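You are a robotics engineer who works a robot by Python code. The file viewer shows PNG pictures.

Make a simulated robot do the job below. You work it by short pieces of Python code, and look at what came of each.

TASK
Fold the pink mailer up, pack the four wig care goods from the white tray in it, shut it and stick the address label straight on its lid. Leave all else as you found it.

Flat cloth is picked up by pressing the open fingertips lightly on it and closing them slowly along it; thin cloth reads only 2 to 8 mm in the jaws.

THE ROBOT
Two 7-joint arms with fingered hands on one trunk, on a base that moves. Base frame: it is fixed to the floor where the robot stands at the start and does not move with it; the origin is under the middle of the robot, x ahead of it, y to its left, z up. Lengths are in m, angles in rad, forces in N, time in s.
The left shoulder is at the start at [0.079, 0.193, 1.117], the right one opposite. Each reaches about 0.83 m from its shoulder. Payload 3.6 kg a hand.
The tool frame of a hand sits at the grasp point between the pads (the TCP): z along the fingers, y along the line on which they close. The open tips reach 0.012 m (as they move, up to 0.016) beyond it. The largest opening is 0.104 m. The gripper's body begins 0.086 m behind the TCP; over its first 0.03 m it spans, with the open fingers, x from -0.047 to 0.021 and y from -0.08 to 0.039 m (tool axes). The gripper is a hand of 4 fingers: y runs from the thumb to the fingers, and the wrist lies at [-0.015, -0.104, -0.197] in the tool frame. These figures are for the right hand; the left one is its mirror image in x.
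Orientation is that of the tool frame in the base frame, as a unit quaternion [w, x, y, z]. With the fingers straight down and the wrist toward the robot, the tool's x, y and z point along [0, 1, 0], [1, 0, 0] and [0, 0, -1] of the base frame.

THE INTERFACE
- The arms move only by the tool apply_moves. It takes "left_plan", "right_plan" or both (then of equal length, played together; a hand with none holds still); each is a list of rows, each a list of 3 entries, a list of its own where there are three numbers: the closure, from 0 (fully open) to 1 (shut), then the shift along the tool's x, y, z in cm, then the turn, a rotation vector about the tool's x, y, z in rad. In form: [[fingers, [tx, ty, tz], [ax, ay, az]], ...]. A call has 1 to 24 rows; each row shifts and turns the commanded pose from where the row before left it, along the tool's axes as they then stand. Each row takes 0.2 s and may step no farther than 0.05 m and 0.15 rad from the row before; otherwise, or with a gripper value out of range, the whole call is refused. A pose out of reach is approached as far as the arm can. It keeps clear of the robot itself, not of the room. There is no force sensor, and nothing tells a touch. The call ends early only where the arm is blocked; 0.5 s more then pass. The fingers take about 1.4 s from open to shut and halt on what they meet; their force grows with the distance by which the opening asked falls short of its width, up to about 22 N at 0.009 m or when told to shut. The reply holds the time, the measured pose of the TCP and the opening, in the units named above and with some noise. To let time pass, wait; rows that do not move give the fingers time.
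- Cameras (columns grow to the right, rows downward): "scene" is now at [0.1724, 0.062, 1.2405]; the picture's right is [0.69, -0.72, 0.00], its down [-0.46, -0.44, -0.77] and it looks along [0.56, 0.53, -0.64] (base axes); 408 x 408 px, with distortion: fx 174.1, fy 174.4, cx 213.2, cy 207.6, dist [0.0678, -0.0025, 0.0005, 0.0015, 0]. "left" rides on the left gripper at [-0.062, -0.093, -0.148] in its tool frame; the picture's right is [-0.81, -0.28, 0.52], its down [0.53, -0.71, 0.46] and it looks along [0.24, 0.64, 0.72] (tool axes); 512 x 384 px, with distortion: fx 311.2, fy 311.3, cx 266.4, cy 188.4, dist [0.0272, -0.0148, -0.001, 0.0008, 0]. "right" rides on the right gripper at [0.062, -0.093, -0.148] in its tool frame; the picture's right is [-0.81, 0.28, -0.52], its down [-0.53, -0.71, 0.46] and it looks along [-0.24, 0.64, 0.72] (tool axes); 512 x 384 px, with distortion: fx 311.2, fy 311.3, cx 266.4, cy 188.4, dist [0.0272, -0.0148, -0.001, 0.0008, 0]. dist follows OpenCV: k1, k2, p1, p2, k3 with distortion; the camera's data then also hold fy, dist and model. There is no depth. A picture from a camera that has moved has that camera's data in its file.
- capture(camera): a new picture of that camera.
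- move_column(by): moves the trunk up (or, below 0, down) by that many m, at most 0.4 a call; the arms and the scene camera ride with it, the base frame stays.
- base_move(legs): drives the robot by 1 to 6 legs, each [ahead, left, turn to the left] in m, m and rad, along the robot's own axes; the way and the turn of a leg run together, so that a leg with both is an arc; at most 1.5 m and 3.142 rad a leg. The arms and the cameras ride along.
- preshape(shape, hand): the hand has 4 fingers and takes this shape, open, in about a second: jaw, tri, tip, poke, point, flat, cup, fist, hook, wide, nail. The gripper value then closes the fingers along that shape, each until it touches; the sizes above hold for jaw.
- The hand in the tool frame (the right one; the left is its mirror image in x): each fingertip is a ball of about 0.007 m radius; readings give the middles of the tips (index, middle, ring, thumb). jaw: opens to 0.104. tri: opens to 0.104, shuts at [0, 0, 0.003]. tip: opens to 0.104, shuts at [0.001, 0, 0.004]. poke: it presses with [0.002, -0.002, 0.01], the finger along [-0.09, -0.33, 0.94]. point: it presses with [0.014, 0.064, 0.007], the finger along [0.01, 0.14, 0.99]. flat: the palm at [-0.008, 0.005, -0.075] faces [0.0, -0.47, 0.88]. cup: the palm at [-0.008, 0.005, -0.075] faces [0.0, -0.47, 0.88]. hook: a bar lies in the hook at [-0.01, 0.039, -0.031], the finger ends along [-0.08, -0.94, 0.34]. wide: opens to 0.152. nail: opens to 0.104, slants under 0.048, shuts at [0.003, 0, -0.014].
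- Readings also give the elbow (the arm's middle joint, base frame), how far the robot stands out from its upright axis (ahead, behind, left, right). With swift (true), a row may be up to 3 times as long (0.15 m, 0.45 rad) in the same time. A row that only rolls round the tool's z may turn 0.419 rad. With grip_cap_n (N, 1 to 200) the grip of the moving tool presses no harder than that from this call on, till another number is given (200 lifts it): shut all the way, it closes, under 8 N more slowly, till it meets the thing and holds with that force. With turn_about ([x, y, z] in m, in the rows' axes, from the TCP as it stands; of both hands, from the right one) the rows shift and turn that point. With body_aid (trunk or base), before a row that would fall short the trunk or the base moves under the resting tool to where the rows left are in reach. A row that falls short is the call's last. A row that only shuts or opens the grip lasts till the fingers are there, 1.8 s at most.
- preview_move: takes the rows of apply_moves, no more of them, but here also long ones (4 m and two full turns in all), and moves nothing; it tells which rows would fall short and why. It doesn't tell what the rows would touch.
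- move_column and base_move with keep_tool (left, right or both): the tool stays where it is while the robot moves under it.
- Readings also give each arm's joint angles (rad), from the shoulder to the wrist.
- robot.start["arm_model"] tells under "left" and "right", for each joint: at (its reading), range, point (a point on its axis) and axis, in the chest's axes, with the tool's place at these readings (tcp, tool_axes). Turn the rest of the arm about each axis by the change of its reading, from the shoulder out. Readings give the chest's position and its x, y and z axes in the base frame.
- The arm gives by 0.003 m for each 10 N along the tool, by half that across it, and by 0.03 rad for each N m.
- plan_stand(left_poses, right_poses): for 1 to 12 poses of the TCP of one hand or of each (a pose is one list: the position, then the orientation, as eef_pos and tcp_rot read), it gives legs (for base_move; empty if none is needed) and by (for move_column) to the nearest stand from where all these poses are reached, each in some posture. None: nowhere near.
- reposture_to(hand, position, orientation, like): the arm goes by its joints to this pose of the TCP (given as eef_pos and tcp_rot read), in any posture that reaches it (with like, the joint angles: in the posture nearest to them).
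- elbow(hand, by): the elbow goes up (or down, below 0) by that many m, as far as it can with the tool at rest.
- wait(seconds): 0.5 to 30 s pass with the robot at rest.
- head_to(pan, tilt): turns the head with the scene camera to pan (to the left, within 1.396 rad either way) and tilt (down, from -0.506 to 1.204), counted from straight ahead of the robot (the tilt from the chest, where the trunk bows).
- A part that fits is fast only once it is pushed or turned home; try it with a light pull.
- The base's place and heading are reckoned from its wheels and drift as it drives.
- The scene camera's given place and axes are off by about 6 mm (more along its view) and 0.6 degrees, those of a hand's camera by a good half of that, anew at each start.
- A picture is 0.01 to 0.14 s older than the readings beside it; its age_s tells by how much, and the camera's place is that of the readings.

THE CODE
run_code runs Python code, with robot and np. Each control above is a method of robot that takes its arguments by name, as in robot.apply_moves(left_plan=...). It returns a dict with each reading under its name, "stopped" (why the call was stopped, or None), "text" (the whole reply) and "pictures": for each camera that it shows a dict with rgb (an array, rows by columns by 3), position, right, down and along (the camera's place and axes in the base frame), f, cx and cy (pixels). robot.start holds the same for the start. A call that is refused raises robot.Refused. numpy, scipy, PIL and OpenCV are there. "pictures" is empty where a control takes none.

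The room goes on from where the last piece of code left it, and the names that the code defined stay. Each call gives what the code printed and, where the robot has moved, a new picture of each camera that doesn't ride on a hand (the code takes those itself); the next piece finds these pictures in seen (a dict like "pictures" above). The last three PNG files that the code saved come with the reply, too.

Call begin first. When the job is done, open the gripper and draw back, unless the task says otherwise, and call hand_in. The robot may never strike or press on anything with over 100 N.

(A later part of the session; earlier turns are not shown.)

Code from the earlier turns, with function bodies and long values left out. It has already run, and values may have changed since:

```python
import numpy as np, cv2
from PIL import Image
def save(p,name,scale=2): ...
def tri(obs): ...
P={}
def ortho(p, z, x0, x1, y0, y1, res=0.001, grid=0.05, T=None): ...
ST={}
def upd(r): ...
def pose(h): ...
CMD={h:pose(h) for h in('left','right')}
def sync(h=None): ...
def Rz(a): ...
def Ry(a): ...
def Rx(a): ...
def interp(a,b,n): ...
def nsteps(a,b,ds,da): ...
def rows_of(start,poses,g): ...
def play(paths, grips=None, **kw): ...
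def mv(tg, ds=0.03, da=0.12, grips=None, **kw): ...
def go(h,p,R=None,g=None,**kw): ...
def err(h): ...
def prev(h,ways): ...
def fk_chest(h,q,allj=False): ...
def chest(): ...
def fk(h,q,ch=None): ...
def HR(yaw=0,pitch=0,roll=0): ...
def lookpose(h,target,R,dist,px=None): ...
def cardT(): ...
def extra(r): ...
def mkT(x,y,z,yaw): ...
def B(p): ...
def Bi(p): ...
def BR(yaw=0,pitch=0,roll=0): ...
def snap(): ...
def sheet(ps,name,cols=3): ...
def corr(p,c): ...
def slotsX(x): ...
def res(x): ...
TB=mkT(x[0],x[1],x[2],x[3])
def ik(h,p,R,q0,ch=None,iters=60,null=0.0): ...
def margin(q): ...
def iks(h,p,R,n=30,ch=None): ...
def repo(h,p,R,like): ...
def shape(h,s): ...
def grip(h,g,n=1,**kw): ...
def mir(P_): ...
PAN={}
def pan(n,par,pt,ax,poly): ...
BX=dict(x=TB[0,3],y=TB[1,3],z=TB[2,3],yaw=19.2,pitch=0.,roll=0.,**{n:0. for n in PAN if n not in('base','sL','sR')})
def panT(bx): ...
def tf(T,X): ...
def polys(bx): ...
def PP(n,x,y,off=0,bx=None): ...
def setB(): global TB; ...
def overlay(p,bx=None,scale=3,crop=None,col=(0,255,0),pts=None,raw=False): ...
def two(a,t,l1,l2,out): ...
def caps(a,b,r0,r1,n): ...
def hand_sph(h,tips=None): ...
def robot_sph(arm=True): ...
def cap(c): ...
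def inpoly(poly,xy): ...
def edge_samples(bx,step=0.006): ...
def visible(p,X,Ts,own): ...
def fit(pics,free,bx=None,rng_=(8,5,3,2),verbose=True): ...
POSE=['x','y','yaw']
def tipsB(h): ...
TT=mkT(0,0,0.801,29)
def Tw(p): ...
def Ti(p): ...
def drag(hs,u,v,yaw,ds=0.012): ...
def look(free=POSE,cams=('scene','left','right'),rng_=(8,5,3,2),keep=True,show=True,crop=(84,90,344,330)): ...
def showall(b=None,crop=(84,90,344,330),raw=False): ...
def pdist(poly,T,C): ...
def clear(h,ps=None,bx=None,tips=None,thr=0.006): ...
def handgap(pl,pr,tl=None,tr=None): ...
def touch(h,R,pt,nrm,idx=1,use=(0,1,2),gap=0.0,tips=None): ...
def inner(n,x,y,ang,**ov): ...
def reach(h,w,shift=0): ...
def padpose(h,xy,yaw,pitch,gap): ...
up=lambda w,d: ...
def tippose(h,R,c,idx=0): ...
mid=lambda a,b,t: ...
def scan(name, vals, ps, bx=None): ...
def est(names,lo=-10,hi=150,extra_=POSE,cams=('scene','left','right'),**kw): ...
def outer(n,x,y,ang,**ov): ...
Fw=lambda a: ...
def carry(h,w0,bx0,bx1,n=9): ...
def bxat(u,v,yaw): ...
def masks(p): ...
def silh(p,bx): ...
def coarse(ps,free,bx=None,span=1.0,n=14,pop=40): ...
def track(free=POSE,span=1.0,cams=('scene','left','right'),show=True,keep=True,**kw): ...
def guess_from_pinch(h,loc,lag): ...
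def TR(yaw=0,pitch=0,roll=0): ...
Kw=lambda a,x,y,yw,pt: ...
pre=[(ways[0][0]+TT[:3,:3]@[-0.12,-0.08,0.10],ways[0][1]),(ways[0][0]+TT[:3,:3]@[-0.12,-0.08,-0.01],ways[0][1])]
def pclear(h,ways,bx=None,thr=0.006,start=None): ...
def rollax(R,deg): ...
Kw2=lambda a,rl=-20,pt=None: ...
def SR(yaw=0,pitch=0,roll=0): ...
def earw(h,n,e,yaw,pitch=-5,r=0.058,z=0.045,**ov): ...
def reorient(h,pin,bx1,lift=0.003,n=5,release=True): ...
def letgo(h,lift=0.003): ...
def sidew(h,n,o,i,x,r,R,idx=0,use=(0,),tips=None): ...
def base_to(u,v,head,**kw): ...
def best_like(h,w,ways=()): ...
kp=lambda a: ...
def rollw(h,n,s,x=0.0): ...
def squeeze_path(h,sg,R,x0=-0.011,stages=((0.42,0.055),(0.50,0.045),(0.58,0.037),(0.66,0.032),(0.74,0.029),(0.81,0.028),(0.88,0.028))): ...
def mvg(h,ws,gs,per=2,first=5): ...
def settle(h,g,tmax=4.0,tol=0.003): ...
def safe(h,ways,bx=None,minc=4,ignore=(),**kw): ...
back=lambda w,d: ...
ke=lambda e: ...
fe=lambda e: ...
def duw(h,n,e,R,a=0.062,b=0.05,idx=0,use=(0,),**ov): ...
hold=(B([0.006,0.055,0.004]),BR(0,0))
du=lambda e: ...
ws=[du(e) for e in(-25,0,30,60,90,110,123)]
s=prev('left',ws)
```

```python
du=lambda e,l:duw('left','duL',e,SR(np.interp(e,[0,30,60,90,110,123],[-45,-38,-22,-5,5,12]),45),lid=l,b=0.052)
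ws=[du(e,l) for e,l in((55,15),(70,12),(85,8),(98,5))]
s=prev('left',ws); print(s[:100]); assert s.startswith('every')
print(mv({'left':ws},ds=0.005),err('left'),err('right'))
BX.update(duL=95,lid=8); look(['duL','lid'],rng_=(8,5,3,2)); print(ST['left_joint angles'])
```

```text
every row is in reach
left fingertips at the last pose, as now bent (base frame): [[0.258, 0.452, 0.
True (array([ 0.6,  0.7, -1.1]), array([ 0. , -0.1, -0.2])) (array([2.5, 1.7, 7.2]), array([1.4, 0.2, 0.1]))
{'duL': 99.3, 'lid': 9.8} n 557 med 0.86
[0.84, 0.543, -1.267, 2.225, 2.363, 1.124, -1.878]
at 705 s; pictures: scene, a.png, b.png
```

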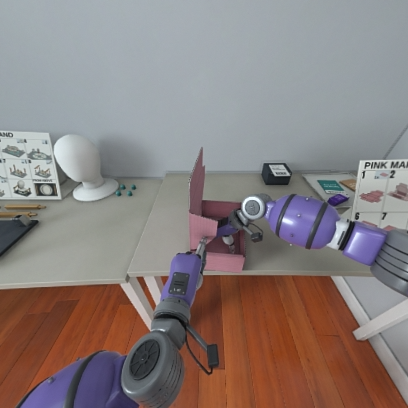

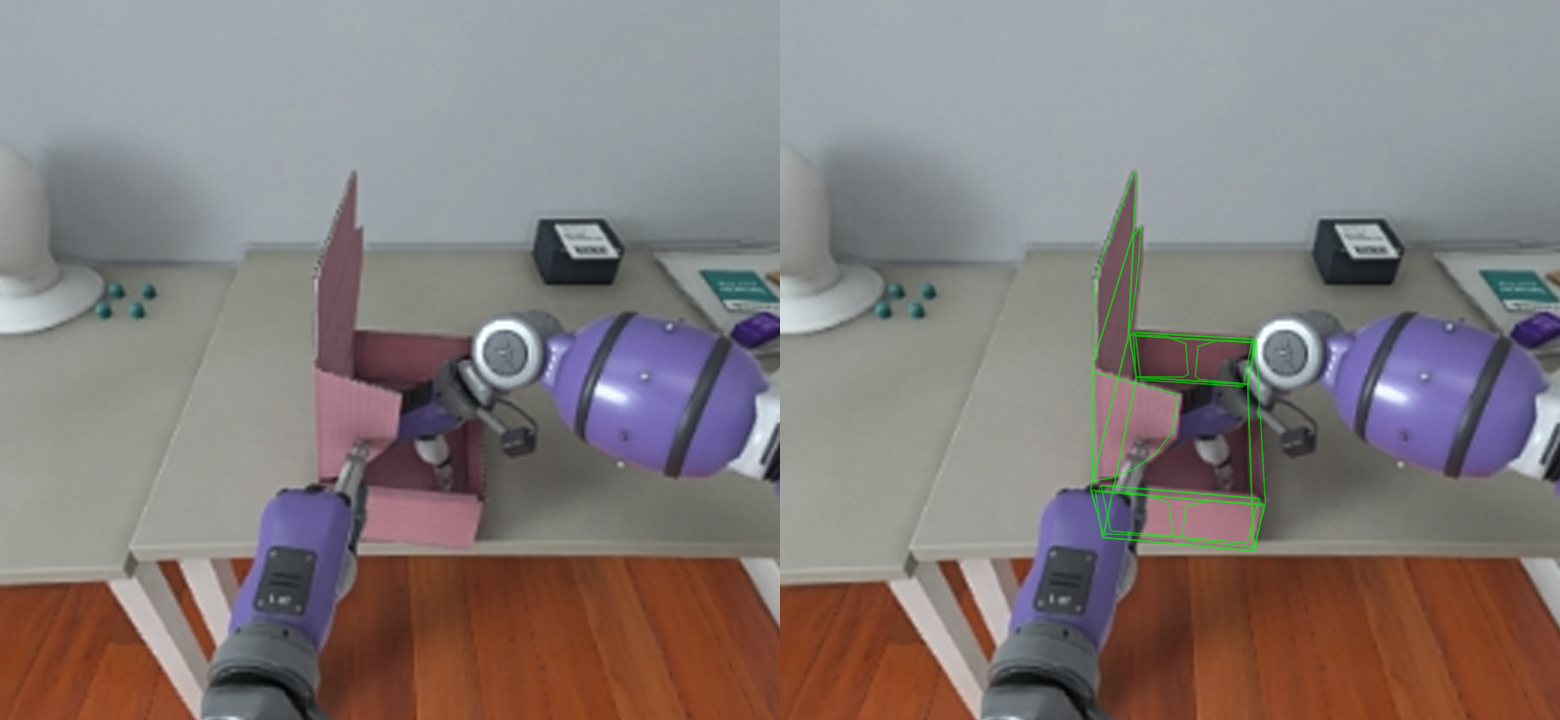

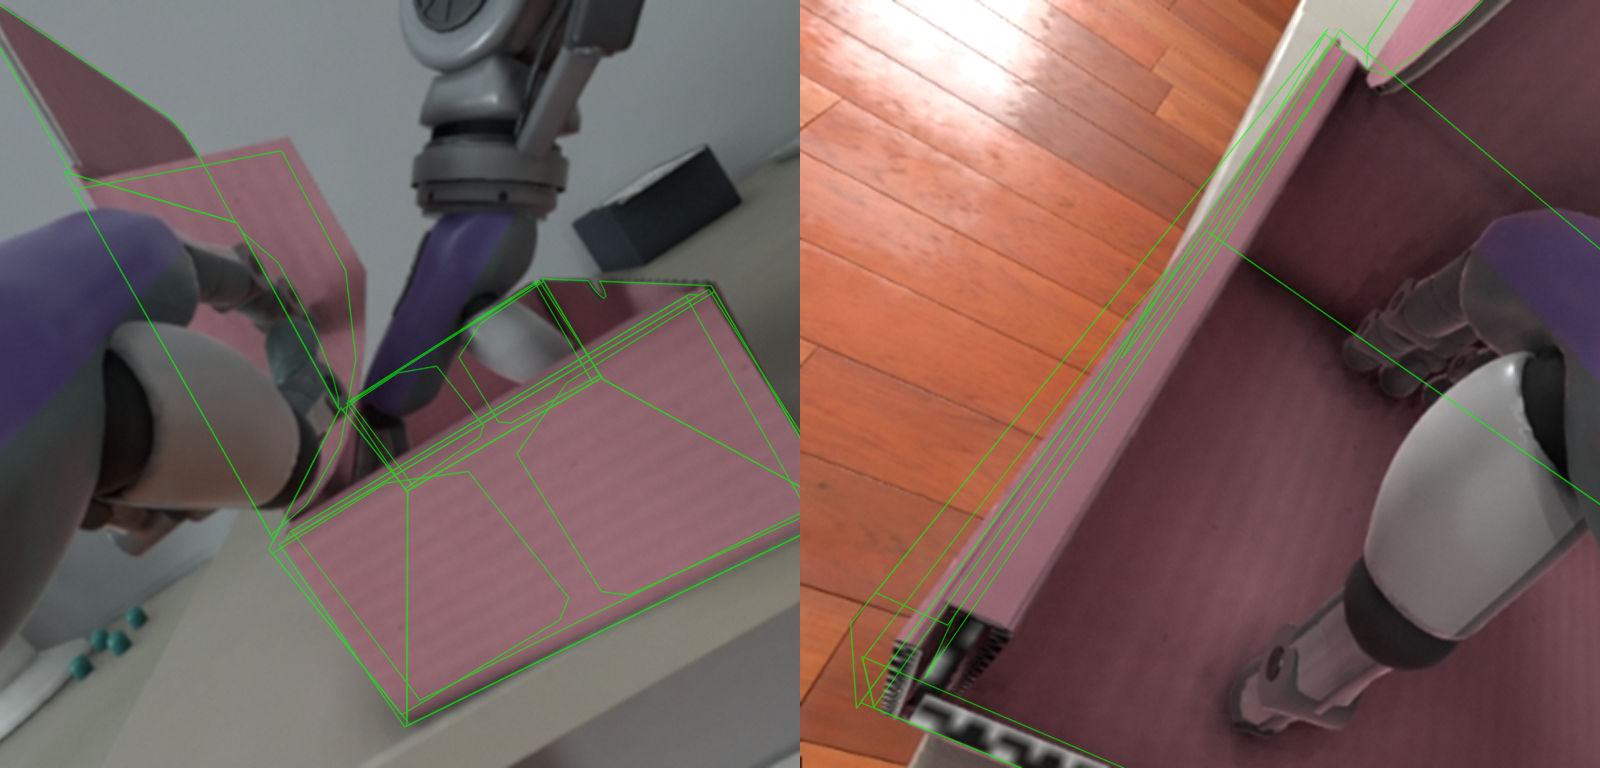

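```python
ws=[du(e,l) for e,l in((108,5),(120,4))]
s=prev('left',ws); assert s.startswith('every'),s
print(mv({'left':ws},ds=0.005),err('left'),err('right'))
BX.update(duL=120,lid=6); look(['duL','lid'],rng_=(8,5,3,2),show=False)
print(mv({'left':[du(105,5),du(88,5),du(65,5)]},ds=0.008))
BX.update(duL=88,lid=6); look(POSE+['duL','lid'],rng_=(8,5,3,2)); print(ST['left_joint angles'])
```

```text
True (array([-0.2,  1.2, -0.7]), array([ 0.1, -0.3, -0.4])) (array([2.6, 1.8, 7. ]), array([1.4, 0.2, 0.1]))
{'duL': 129.4, 'lid': 6.9} n 545 med 0.93
True
{'x': 0.3766, 'y': 0.4697, 'yaw': 114.2, 'duL': 78.9, 'lid': 6.9} n 543 med 0.59
[0.909, 0.843, -1.258, 2.29, 2.477, 0.705, -1.765]
at 712 s; pictures: scene, a.png, b.png
```

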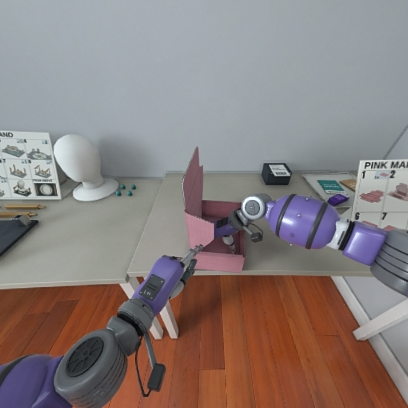

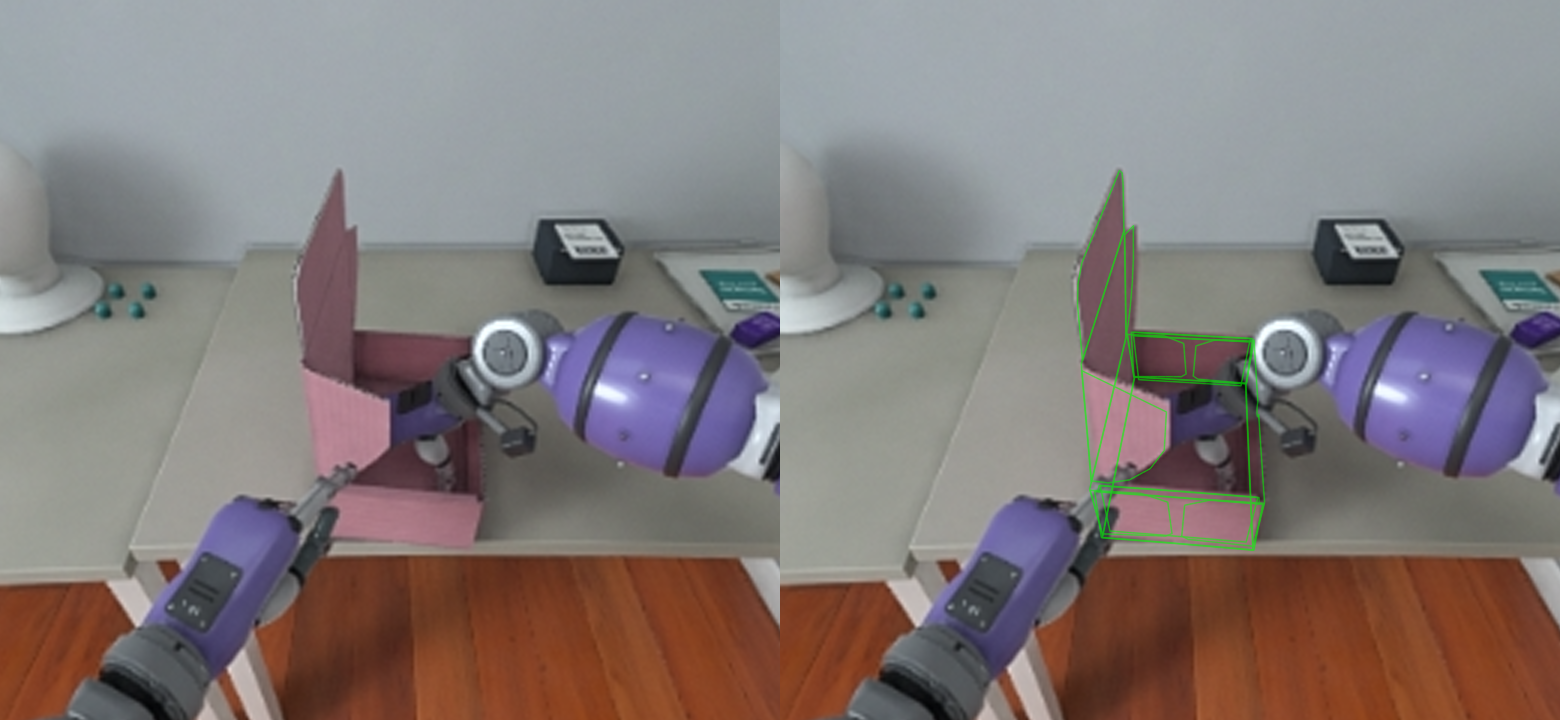

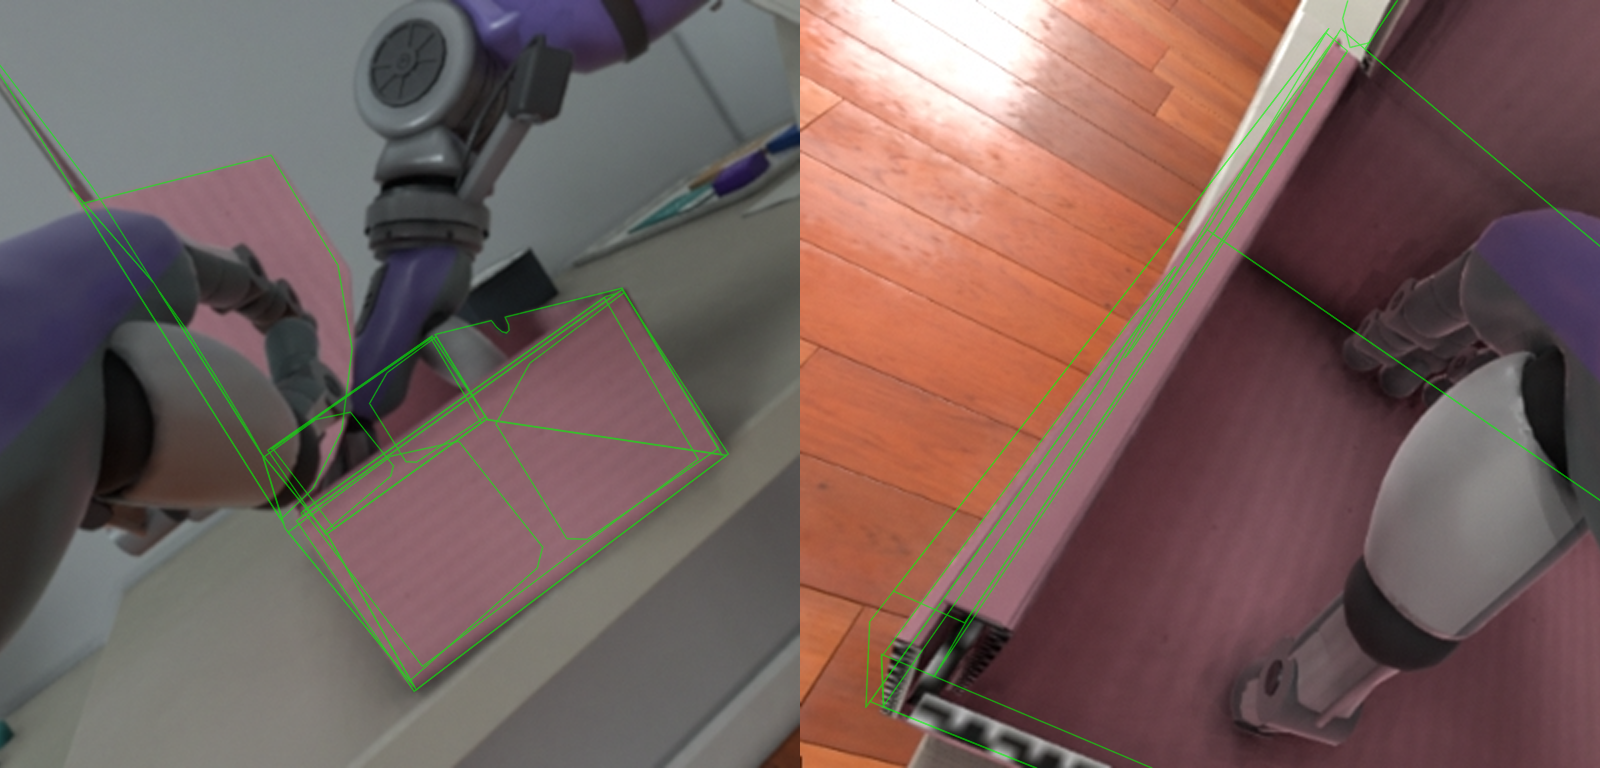

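```python
def zoom(p,c,r=30,s=10):
    im=p['rgb']; x0,y0=int(c[0])-r,int(c[1])-r
    pad=cv2.copyMakeBorder(im,r,r,r,r,cv2.BORDER_CONSTANT); z=cv2.resize(pad[y0+r:y0+3*r,x0+r:x0+3*r],None,fx=s,fy=s,interpolation=cv2.INTER_CUBIC)
    for k in range(0,2*r):
        if (x0+k)%10==0: cv2.line(z,(k*s+s//2,0),(k*s+s//2,8),(255,255,0),1); cv2.putText(z,str(x0+k),(k*s-8,20),0,0.4,(255,255,0),1)
        if (y0+k)%10==0: cv2.line(z,(0,k*s+s//2),(8,k*s+s//2),(255,255,0),1); cv2.putText(z,str(y0+k),(10,k*s+s//2+4),0,0.4,(255,255,0),1)
    return z
X1,r1=tri([(P['s'],(213.7,223.0)),(P['l'],(247.8,77.8))]); X0,r0=tri([(P['s'],(184.8,212.0)),(P['l'],(156,101.3))])
print(Bi(X1),r1,Bi(X0),r0); d=Bi(X1)-Bi(X0); print(np.degrees(np.arctan2(-d[0],d[1])))
Image.fromarray(np.hstack([zoom(P['s'],(200,228),25,12),cv2.resize(zoom(P['l'],(205,110),60,5),(600,600))])).save('a.png')
```

```text
[0.00747476 0.11740797 0.2029608 ] [array([0.1, 0. ]), array([-0.3,  0.1])] [0.0775744  0.11074693 0.22772497] [array([0.3, 0. ]), array([-0.9,  0.3])]
84.57191421801437
at 712 s; pictures: a.png
```

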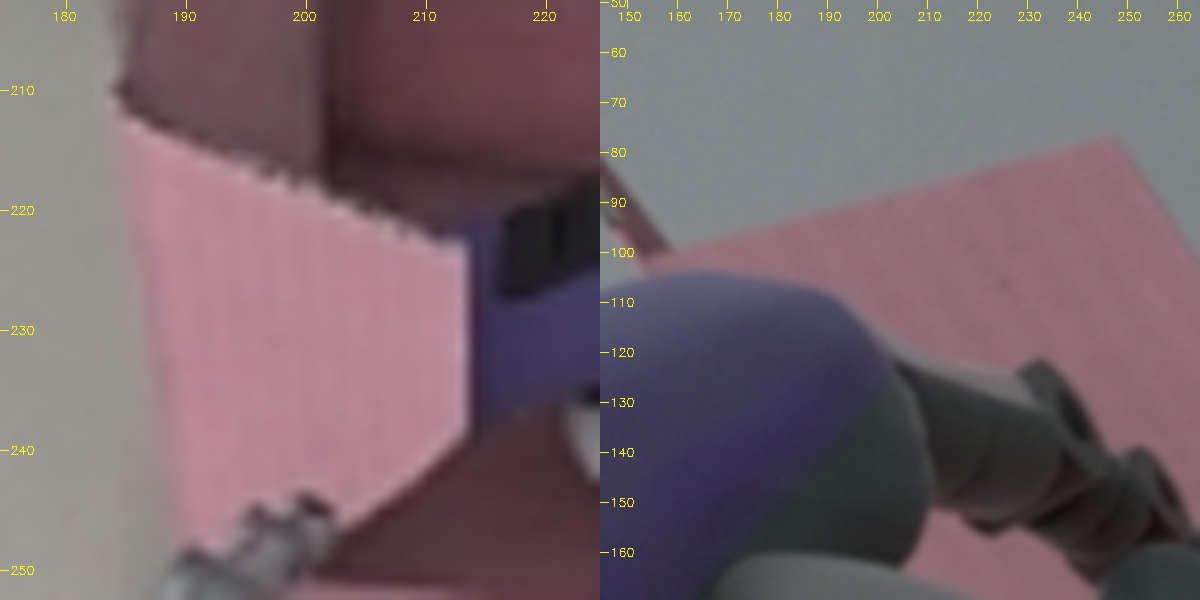

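```python
print(mv({'left':[du(85,5),du(105,5),du(118,4)]},ds=0.008),mv({'left':[du(126,4)]},ds=0.003))
print(mv({'left':[du(105,5),du(88,5),du(65,5)]},ds=0.008))
look(None,show=False)
Image.fromarray(np.hstack([zoom(P['s'],(200,228),25,12),cv2.resize(zoom(P['l'],(205,110),60,5),(600,600))])).save('a.png'); save(P['r'],'b.png')
```

```text
True True
True
at 720 s; pictures: scene, a.png, b.png
```

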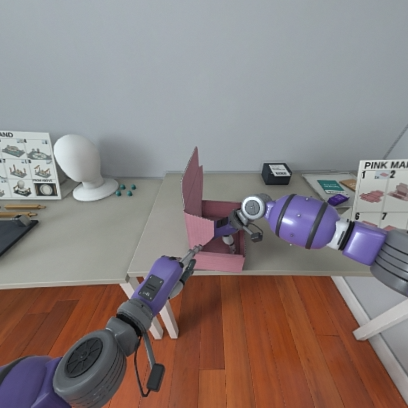

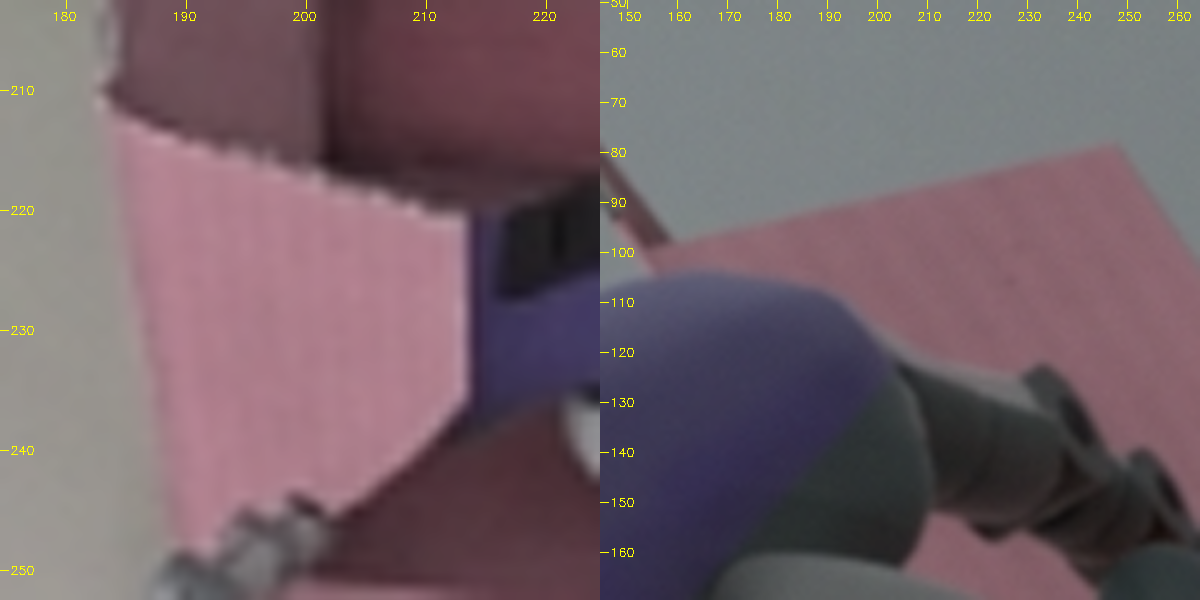

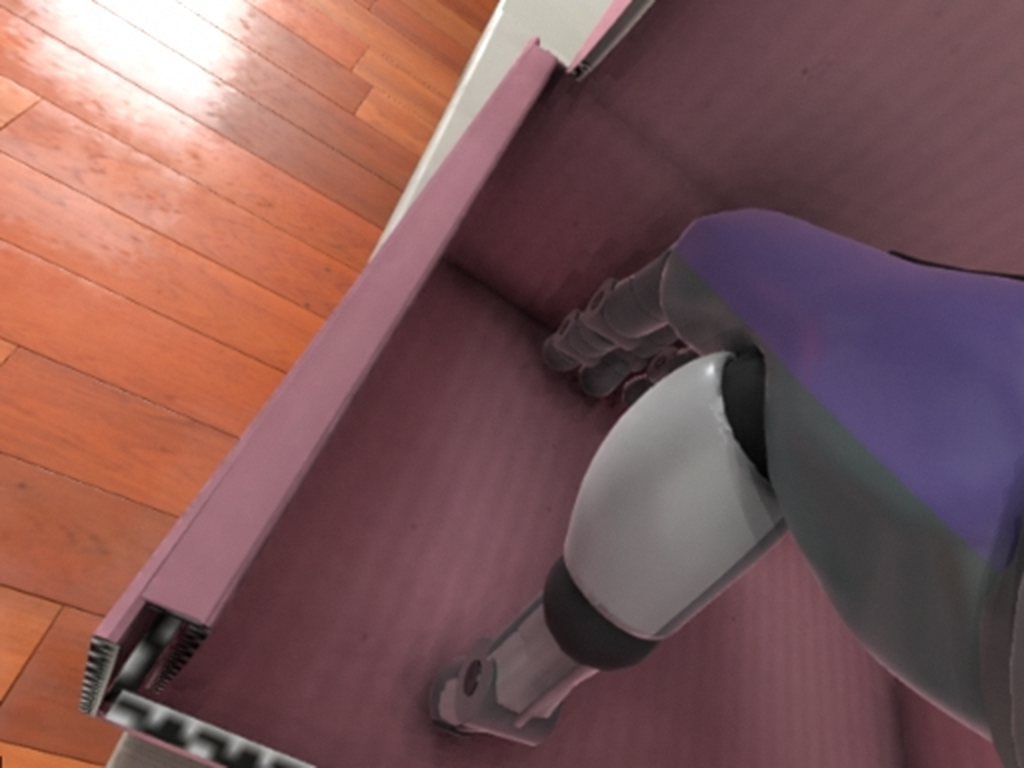

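```python
BX.update(duL=90,lid=6.5)
safe('left',[(CMD['left'][0]+TT[:3,:3]@[0.0,0.12,-0.01],TR(-35,35)),(Tw([0.33,0.60,0.12]),TR(-40,15))])
M=TB[:3,:3]
go('right',CMD['right'][0]+M@[-0.004,0,0.02],ds=0.01)
safe('right',[(CMD['right'][0]+M@[-0.004,-0.01,0.075],None if False else CMD['right'][1]),(B([-0.06,0.004,0.14]),BR(0,0))],minc=2)
grip('right',0.5)
look(POSE+['lid'],rng_=(4,3,2),show=False)
pin=(PP('F',-0.079-0.052,0.004,-0.0015),BR(0,0))
bx1=bxat(0.60,0.19,12); path=carry('right',up(pin,0.003),BX,bx1,6)
c=pclear('right',[up(pin,0.11),pin],thr=0.006); s=prev('right',[up(pin,0.11),pin]+path); print(c,s[:150],[reach('right',w) for w in path]); assert not c and s.startswith('every')
print(reorient('right',pin,bx1,n=8))
BX['yaw']+=5
track(POSE,0.9,show=False); look(POSE+['lid'],rng_=(4,3,2)); print(Ti(B([0,0,0])),BX['yaw']-29,ST['right_joint angles'],ST['left_joint angles'])
```

```text
{'x': 0.3802, 'y': 0.4701, 'yaw': 114.2, 'lid': 5.9} n 888 med 0.63
{} every row is in reach
right fingertips at the last pose, as now bent (base frame): [[0.39, 0.433, 0.853], [0.401, 0.42, 0.853], [0.413, 0.408, 0.856], [0.473, 0.444, 0.418, 0.398, 0.387, 0.385]
True
{'x': 0.4244, 'y': 0.457, 'yaw': 44.9} n 914 med 0.51
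{'x': 0.4244, 'y': 0.457, 'yaw': 44.8, 'lid': 7.5} n 914 med 0.49
[0.59272512 0.19397891 0.0027    ] 15.849432619844066 [1.524, 0.859, -1.059, 2.033, 0.771, -1.473, 1.012] [2.162, 1.567, -2.047, 1.976, 2.204, -0.538, -1.009]
at 747 s; pictures: scene, a.png, b.png
```

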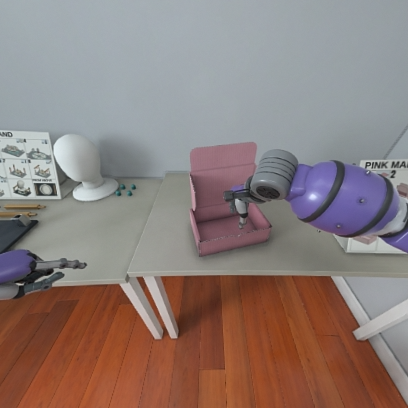

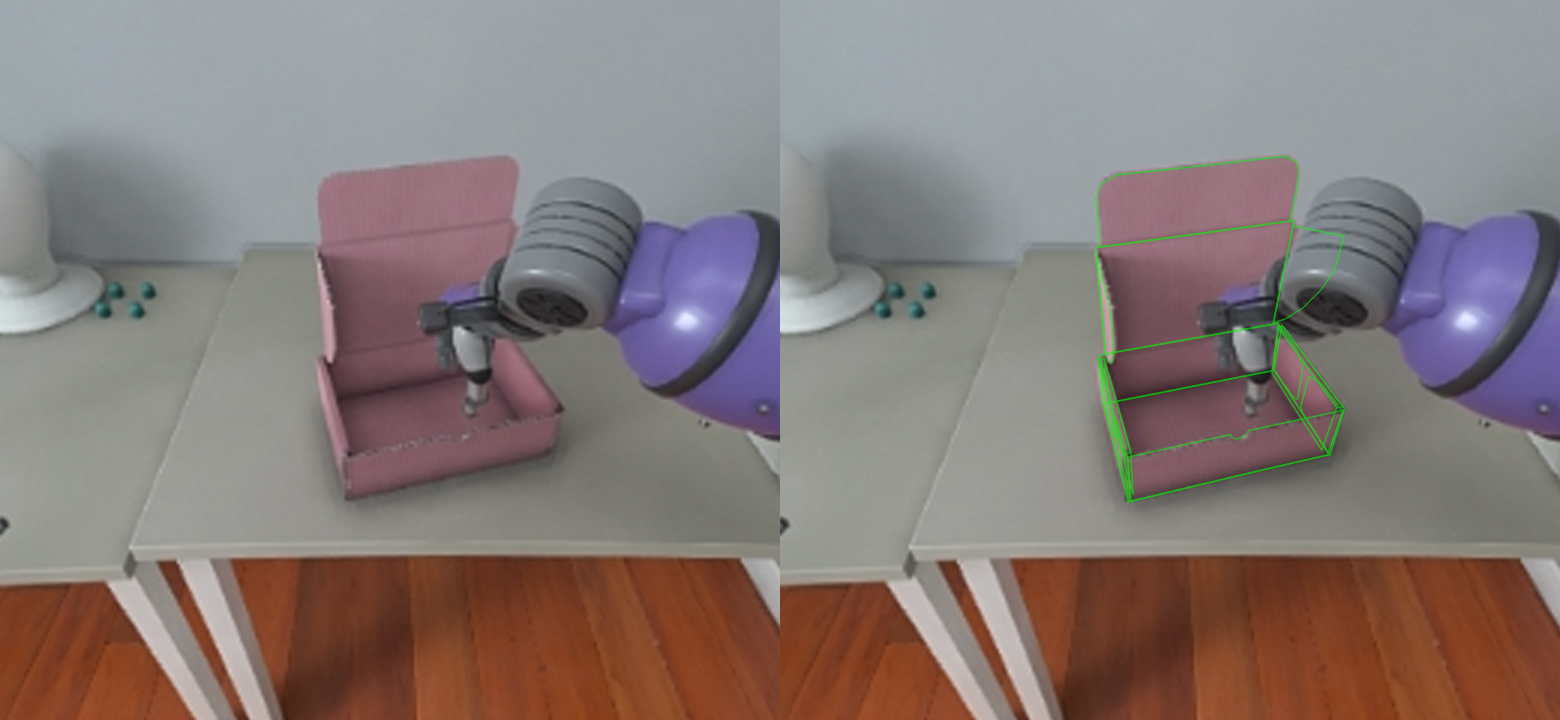

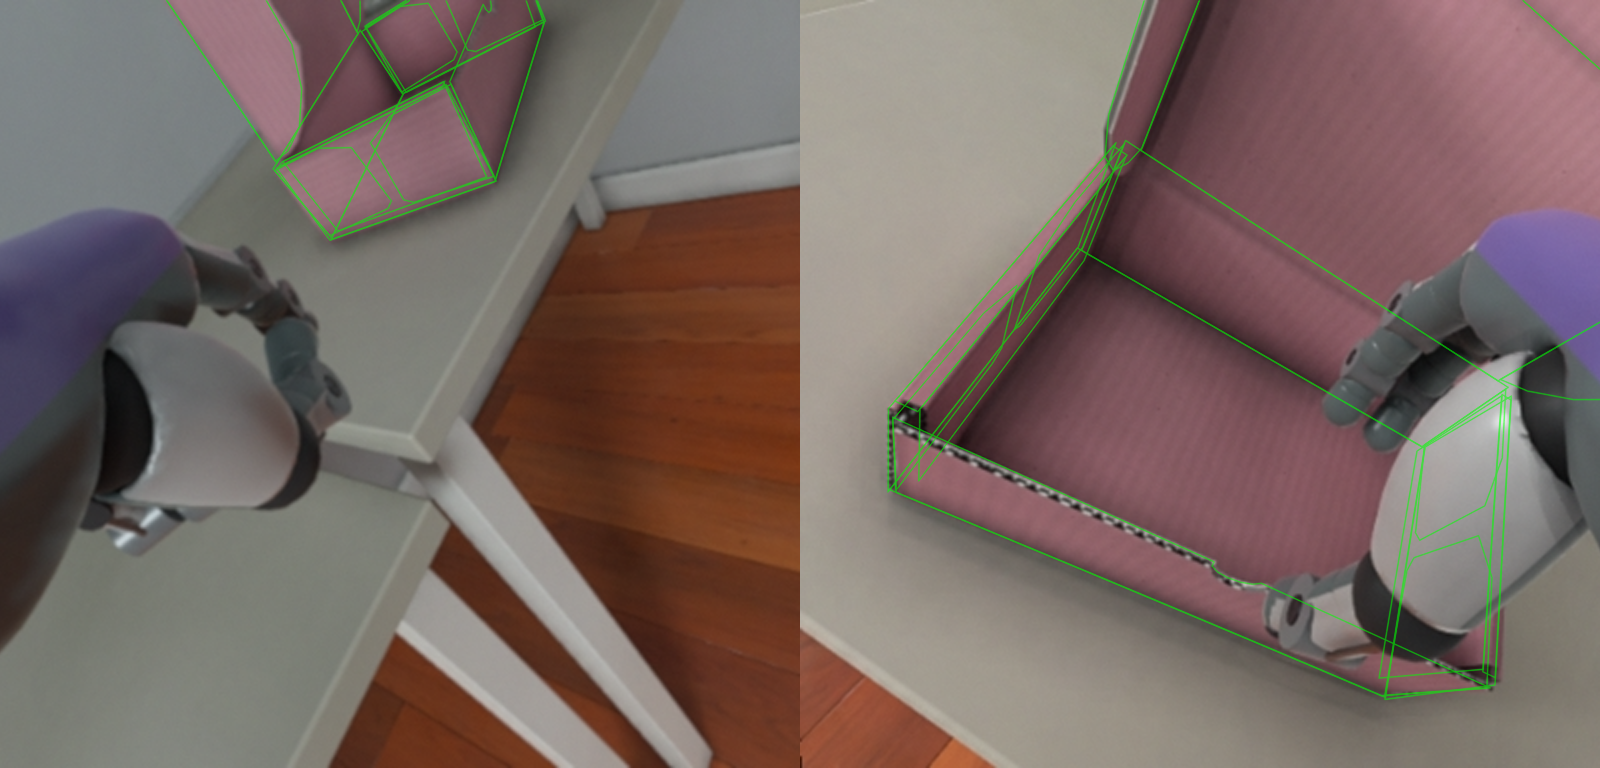

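```python
shape('left','jaw')
safe('right',[(Tw([0.42,0.12,0.16]),TR(25,0))]); grip('right',0.0)
safe('left',[(Tw([0.33,0.58,0.16]),TR(-30,5))])
base_to(0.04,0.15,29)
upd(robot.head_to(pan=0.0,tilt=0.7))
track(POSE,0.5,show=False); look(POSE+['lid'],rng_=(4,3,2)); print(Ti(B([0,0,0])),BX['yaw']-29)
hold=(B([0.008,-0.035,0.004]),BR(-30,0))
print(reach('left',hold),clear('left',up(hold,0.007),dict(BX,lid=18,duR=126),thr=0.03))
for e,l in((-25,6),(0,6),(30,15),(55,15),(85,8),(108,5),(126,4)):
  for yw in(5,20,35):
    w=duw('right','duR',e,BR(yw,0),b=0.052,lid=l); b=dict(BX,duR=max(e,0),lid=l)
    print(e,yw,reach('right',w),clear('right',w,b,thr=0.015),handgap(hold,w))
```

```text
None [] [0.04321826 0.14686083 0.        ] 28.705185536054245
{'x': 0.4278, 'y': 0.456, 'yaw': 44.5} n 980 med 0.5
{'x': 0.4282, 'y': 0.4556, 'yaw': 44.5, 'lid': 6.8} n 989 med 0.5
[0.59536546 0.19086    0.0027    ] 15.481662911128538
0.467 {'base': ('f1', 0), 'F': ('th', 28), 'K': ('f2', 0), 'lid': ('f2', 17), 'duR': ('palm', 19), 'table': ('f1', 3)}
-25 5 0.5 {'duR': ('palm', 1)} ('wr', 'cam', 106)
-25 20 0.523 {'duR': ('palm', 2)} ('palm', 'f0', 125)
-25 35 0.556 {'duR': ('palm', 5)} ('palm', 'f0', 125)
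0 5 0.482 {'duR': ('f0', -8)} ('cam', 'cam', 110)
0 20 0.505 {'duR': ('f0', -8)} ('palm', 'f0', 120)
0 35 0.539 {'duR': ('f0', -8)} ('palm', 'f0', 120)
30 5 0.446 {'duR': ('f0', -4)} ('cam', 'cam', 99)
30 20 0.47 {'duR': ('f0', -2)} ('palm', 'f0', 103)
30 35 0.504 {'duR': ('f0', 0)} ('palm', 'f0', 103)
55 5 0.425 {'duR': ('f0', -4)} ('palm', 'f0', 88)
55 20 0.449 {'duR': ('f0', -1)} ('palm', 'f0', 88)
55 35 0.482 {'duR': ('f0', 3)} ('palm', 'f0', 88)
85 5 0.413 {'duR': ('f0', -4)} ('palm', 'f0', 71)
85 20 0.435 {'duR': ('f0', -1)} ('palm', 'f0', 71)
85 35 0.468 {'duR': ('f0', 0)} ('palm', 'f0', 71)
108 5 0.412 {'duR': ('f0', 0)} ('cam', 'th', 53)
108 20 0.432 {'duR': ('f0', 1)} ('palm', 'f0', 58)
108 35 0.463 {'duR': ('f0', 2)} ('palm', 'f0', 58)
126 5 0.416 {'duR': ('f0', 1)} ('cam', 'th', 42)
126 20 0.435 {'duR': ('f0', 2)} ('palm', 'f0', 51)
126 35 0.465 {'duR': ('f0', 3)} ('palm', 'f0', 51)
at 763 s; pictures: scene, a.png, b.png
```

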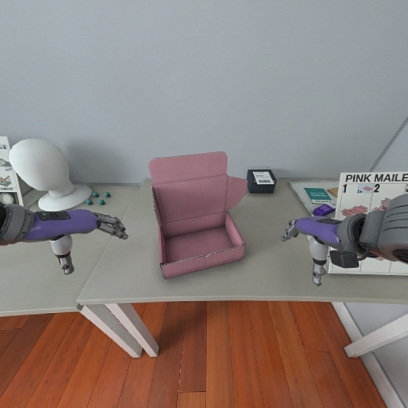

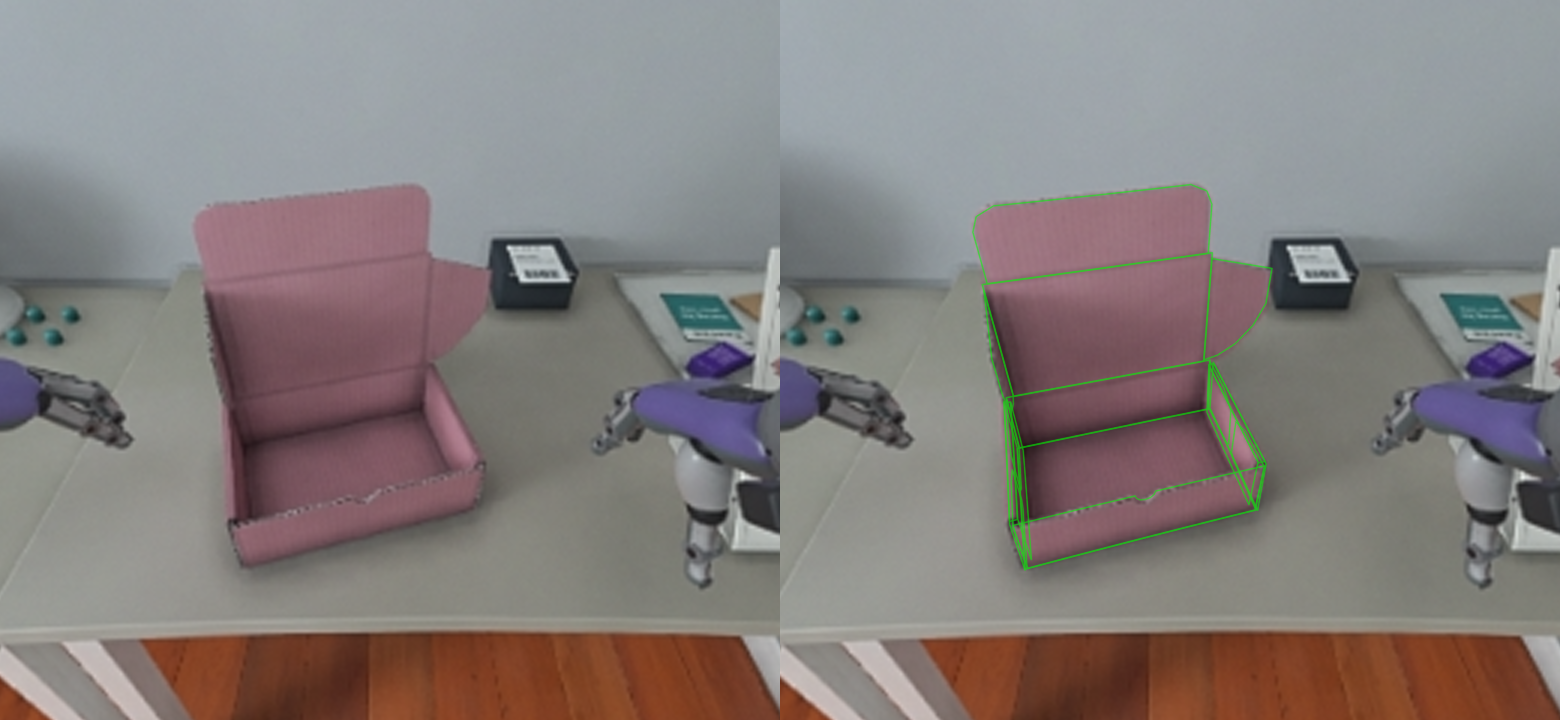

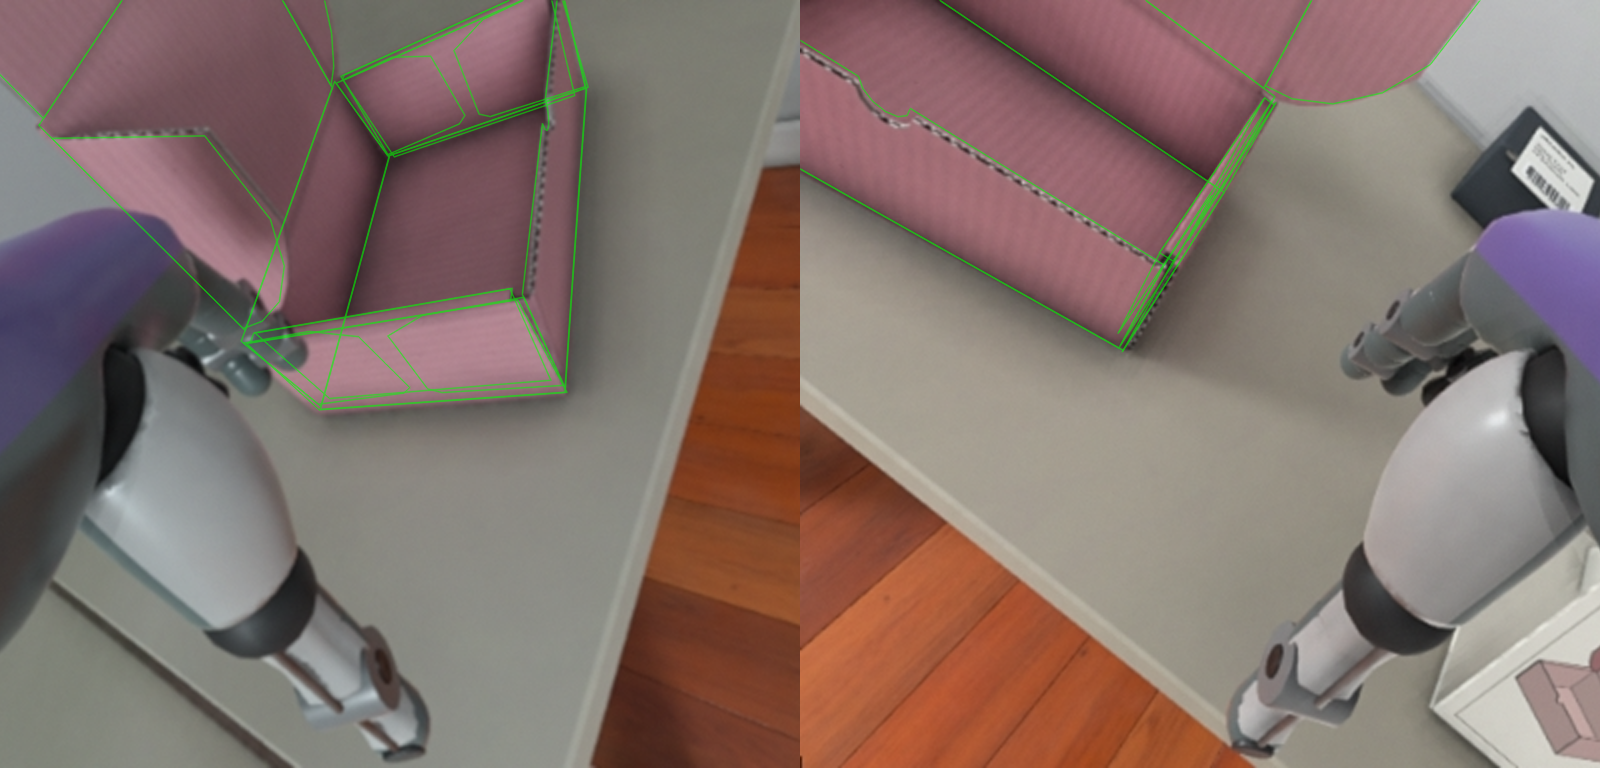

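```python
hold=(B([0.004,-0.035,0.004]),BR(-30,0))
def clear2(h,w,b,skip=0.02,idx=0):
    # least clearance of all hand spheres that are farther than skip from the working tip
    S,nm=hand_sph(h); t=np.array(ST[h+'_fingertips'][idx]); k=np.linalg.norm(S[:,:3]-t,axis=1)>skip
    C=S[k,:3]@w[1].T+w[0]; best=(1,None,None); nn=[n for n,kk in zip(nm,k) if kk]
    for n,T in panT(b).items():
        d=pdist(PAN[n]['poly'],T,C)-S[k,3]; i=d.argmin()
        if d[i]<best[0]: best=(d[i],n,nn[i])
    return int(round(best[0]*1000)),best[1],best[2]
stg=((0,6),(30,16),(55,16),(85,9),(108,6),(126,5))
out=[]
for yw in(10,25,40):
  for pt in(-25,-12,0,15):
    for rl in(-20,0,20,35):
        cs=[];rs=[];gp=[]
        for e,l in stg:
            w=duw('right','duR',e,BR(yw,pt,rl),b=0.052,lid=l); cs.append(clear2('right',w,dict(BX,duR=e,lid=l))[0]); rs.append(reach('right',w)); gp.append(handgap(hold,w)[2])
        w=duw('right','duR',-20,BR(yw,pt,rl),b=0.052)
        out.append((min(cs),yw,pt,rl,cs,min(rs),reach('right',w),min(gp),np.round(Ti(w[0]+w[1]@[-0.015,-0.104,-0.197]),2)))
for o in sorted(out,key=lambda o:-o[0])[:14]: print(o)
```

```text
(8, 10, -12, 35, [8, 16, 17, 14, 11, 9], 0.495, 0.586, 51, array([ 0.69, -0.11,  0.33]))
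(7, 25, 0, 35, [7, 15, 16, 14, 12, 9], 0.521, 0.614, 51, array([ 0.71, -0.14,  0.3 ]))
(6, 25, -12, 35, [10, 17, 17, 13, 9, 6], 0.542, 0.634, 51, array([ 0.74, -0.12,  0.33]))
(6, 40, 0, 35, [9, 16, 17, 13, 10, 6], 0.575, 0.667, 51, array([ 0.76, -0.14,  0.3 ]))
(5, 10, -25, 35, [11, 19, 18, 14, 9, 5], 0.532, 0.623, 51, array([ 0.73, -0.09,  0.35]))
(4, 10, -12, 20, [4, 13, 12, 8, 6, 4], 0.478, 0.568, 51, array([ 0.68, -0.06,  0.36]))
(2, 10, 0, 35, [2, 12, 15, 15, 13, 12], 0.469, 0.561, 51, array([ 0.66, -0.12,  0.3 ]))
(2, 25, -12, 20, [8, 13, 12, 7, 4, 2], 0.514, 0.605, 51, array([ 0.71, -0.08,  0.36]))
(2, 40, -12, 35, [13, 18, 16, 11, 6, 2], 0.589, 0.68, 51, array([ 0.78, -0.11,  0.33]))
(2, 40, 0, 20, [2, 12, 11, 8, 7, 5], 0.533, 0.625, 51, array([ 0.73, -0.12,  0.33]))
(2, 40, 15, 35, [5, 15, 17, 16, 11, 2], 0.568, 0.66, 51, array([ 0.74, -0.17,  0.25]))
(1, 25, -25, 35, [15, 20, 17, 11, 6, 1], 0.572, 0.663, 51, array([ 0.77, -0.09,  0.35]))
(1, 25, 15, 35, [1, 12, 15, 16, 16, 10], 0.509, 0.601, 51, array([ 0.68, -0.16,  0.25]))
(-1, 10, -25, 20, [12, 16, 14, 8, 4, -1], 0.524, 0.613, 51, array([ 0.72, -0.04,  0.38]))
at 763 s; pictures: none, as the robot has not moved
```

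```python
safe('right',[(Tw([0.36,-0.08,0.13]),TR(40,15))]); shape('right','point')
grip('left',0.5)
pin=(PP('F',-0.079-0.052,-0.004,-0.0015),BR(0,0))
bx1=bxat(0.60,0.26,-52); path=carry('left',up(pin,0.003),BX,bx1,6)
pre=(Tw([0.40,0.35,0.17]),TR(0,0))
c=pclear('left',[pre,up(pin,0.11),pin],thr=0.006); s=prev('left',[pre,up(pin,0.11),pin]+path); print(c,s[:150],[reach('left',w) for w in path]); assert not c and s.startswith('every')
mv({'left':[pre]})
print(reorient('left',pin,bx1,n=8))
BX['yaw']+=10
track(POSE,0.9,show=False); look(POSE+['lid'],rng_=(4,3,2)); print(Ti(B([0,0,0])),BX['yaw']-29,ST['right_joint angles'],ST['left_joint angles'])
```

```text
Traceback (most recent call last):
  File "code131", line 1, in <module>
    safe('right',[(Tw([0.36,-0.08,0.13]),TR(40,15))]); shape('right','point')
    ~~~~^^^^^^^^^^^^^^^^^^^^^^^^^^^^^^^^^^^^^^^^^^^^^
  File "code90", line 5, in safe
    if c or not s.startswith('every'): raise RuntimeError('%s not safe: %s %s'%(h,c,s.split('\n')[0]))
                                       ^^^^^^^^^^^^^^^^^^^^^^^^^^^^^^^^^^^^^^^^^^^^^^^^^^^^^^^^^^^^^^^
RuntimeError: right not safe: {} right hand would fall short: row 1 (row 1: joint 4 at its end (1 is at the shoulder); short by 0.086 m and 0.384 rad; the last pose is in reach with the trunk moved by 0.05 m; with body_aid the robot looks for a place from which the rows are in reach)
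at 766 s; pictures: scene
```

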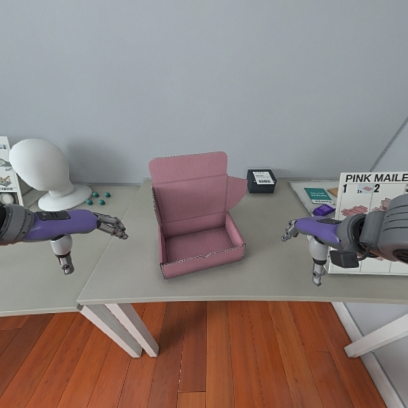

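```python
print(Ti(CMD['right'][0]),reach('right',CMD['right']),ST['right_joint angles'])
w=(Tw([0.42,-0.06,0.10]),TR(45,20)); print(reach('right',w),pclear('right',[w],thr=0.05))
safe('right',[w]); shape('right','point')
grip('left',0.5)
pin=(PP('F',-0.079-0.052,-0.004,-0.0015),BR(0,0))
bx1=bxat(0.60,0.26,-52); path=carry('left',up(pin,0.003),BX,bx1,6)
pre=(Tw([0.45,0.35,0.15]),TR(0,0))
c=pclear('left',[pre,up(pin,0.11),pin],thr=0.006); s=prev('left',[pre,up(pin,0.11),pin]+path); print(c,s[:150],[reach('left',w) for w in [pre]+path],handgap(pin,CMD['right'])); assert not c and s.startswith('every')
mv({'left':[pre]})
print(reorient('left',pin,bx1,n=8))
BX['yaw']+=10
track(POSE,0.9,show=False); look(POSE+['lid'],rng_=(4,3,2)); print(Ti(B([0,0,0])),BX['yaw']-29,ST['right_joint angles'],ST['left_joint angles'])
```

```text
[ 0.46811315 -0.05276094  0.1585    ] 0.267 [1.405, 1.265, -1.0, 2.424, 0.923, -1.264, 0.922]
0.284 {}
{} every row is in reach
left fingertips at the last pose, as now bent (base frame): [[0.349, 0.53, 0.854], [0.357, 0.545, 0.854], [0.364, 0.559, 0.858], [0.242, 0.357, 0.344, 0.344, 0.358, 0.382, 0.413] ('cam', 'f0', 73)
True
{'x': 0.3952, 'y': 0.5277, 'yaw': -17.1} n 1030 med 0.72
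{'x': 0.3952, 'y': 0.5275, 'yaw': -17.0, 'lid': 7.0} n 1024 med 0.71
[0.60141243 0.26972364 0.0027    ] -46.00441541387368 [1.019, 1.632, -1.157, 2.356, 0.855, -0.133, 0.323] [2.316, 1.051, -2.035, 1.911, 1.705, -0.677, -0.129]
at 792 s; pictures: scene, a.png, b.png
```

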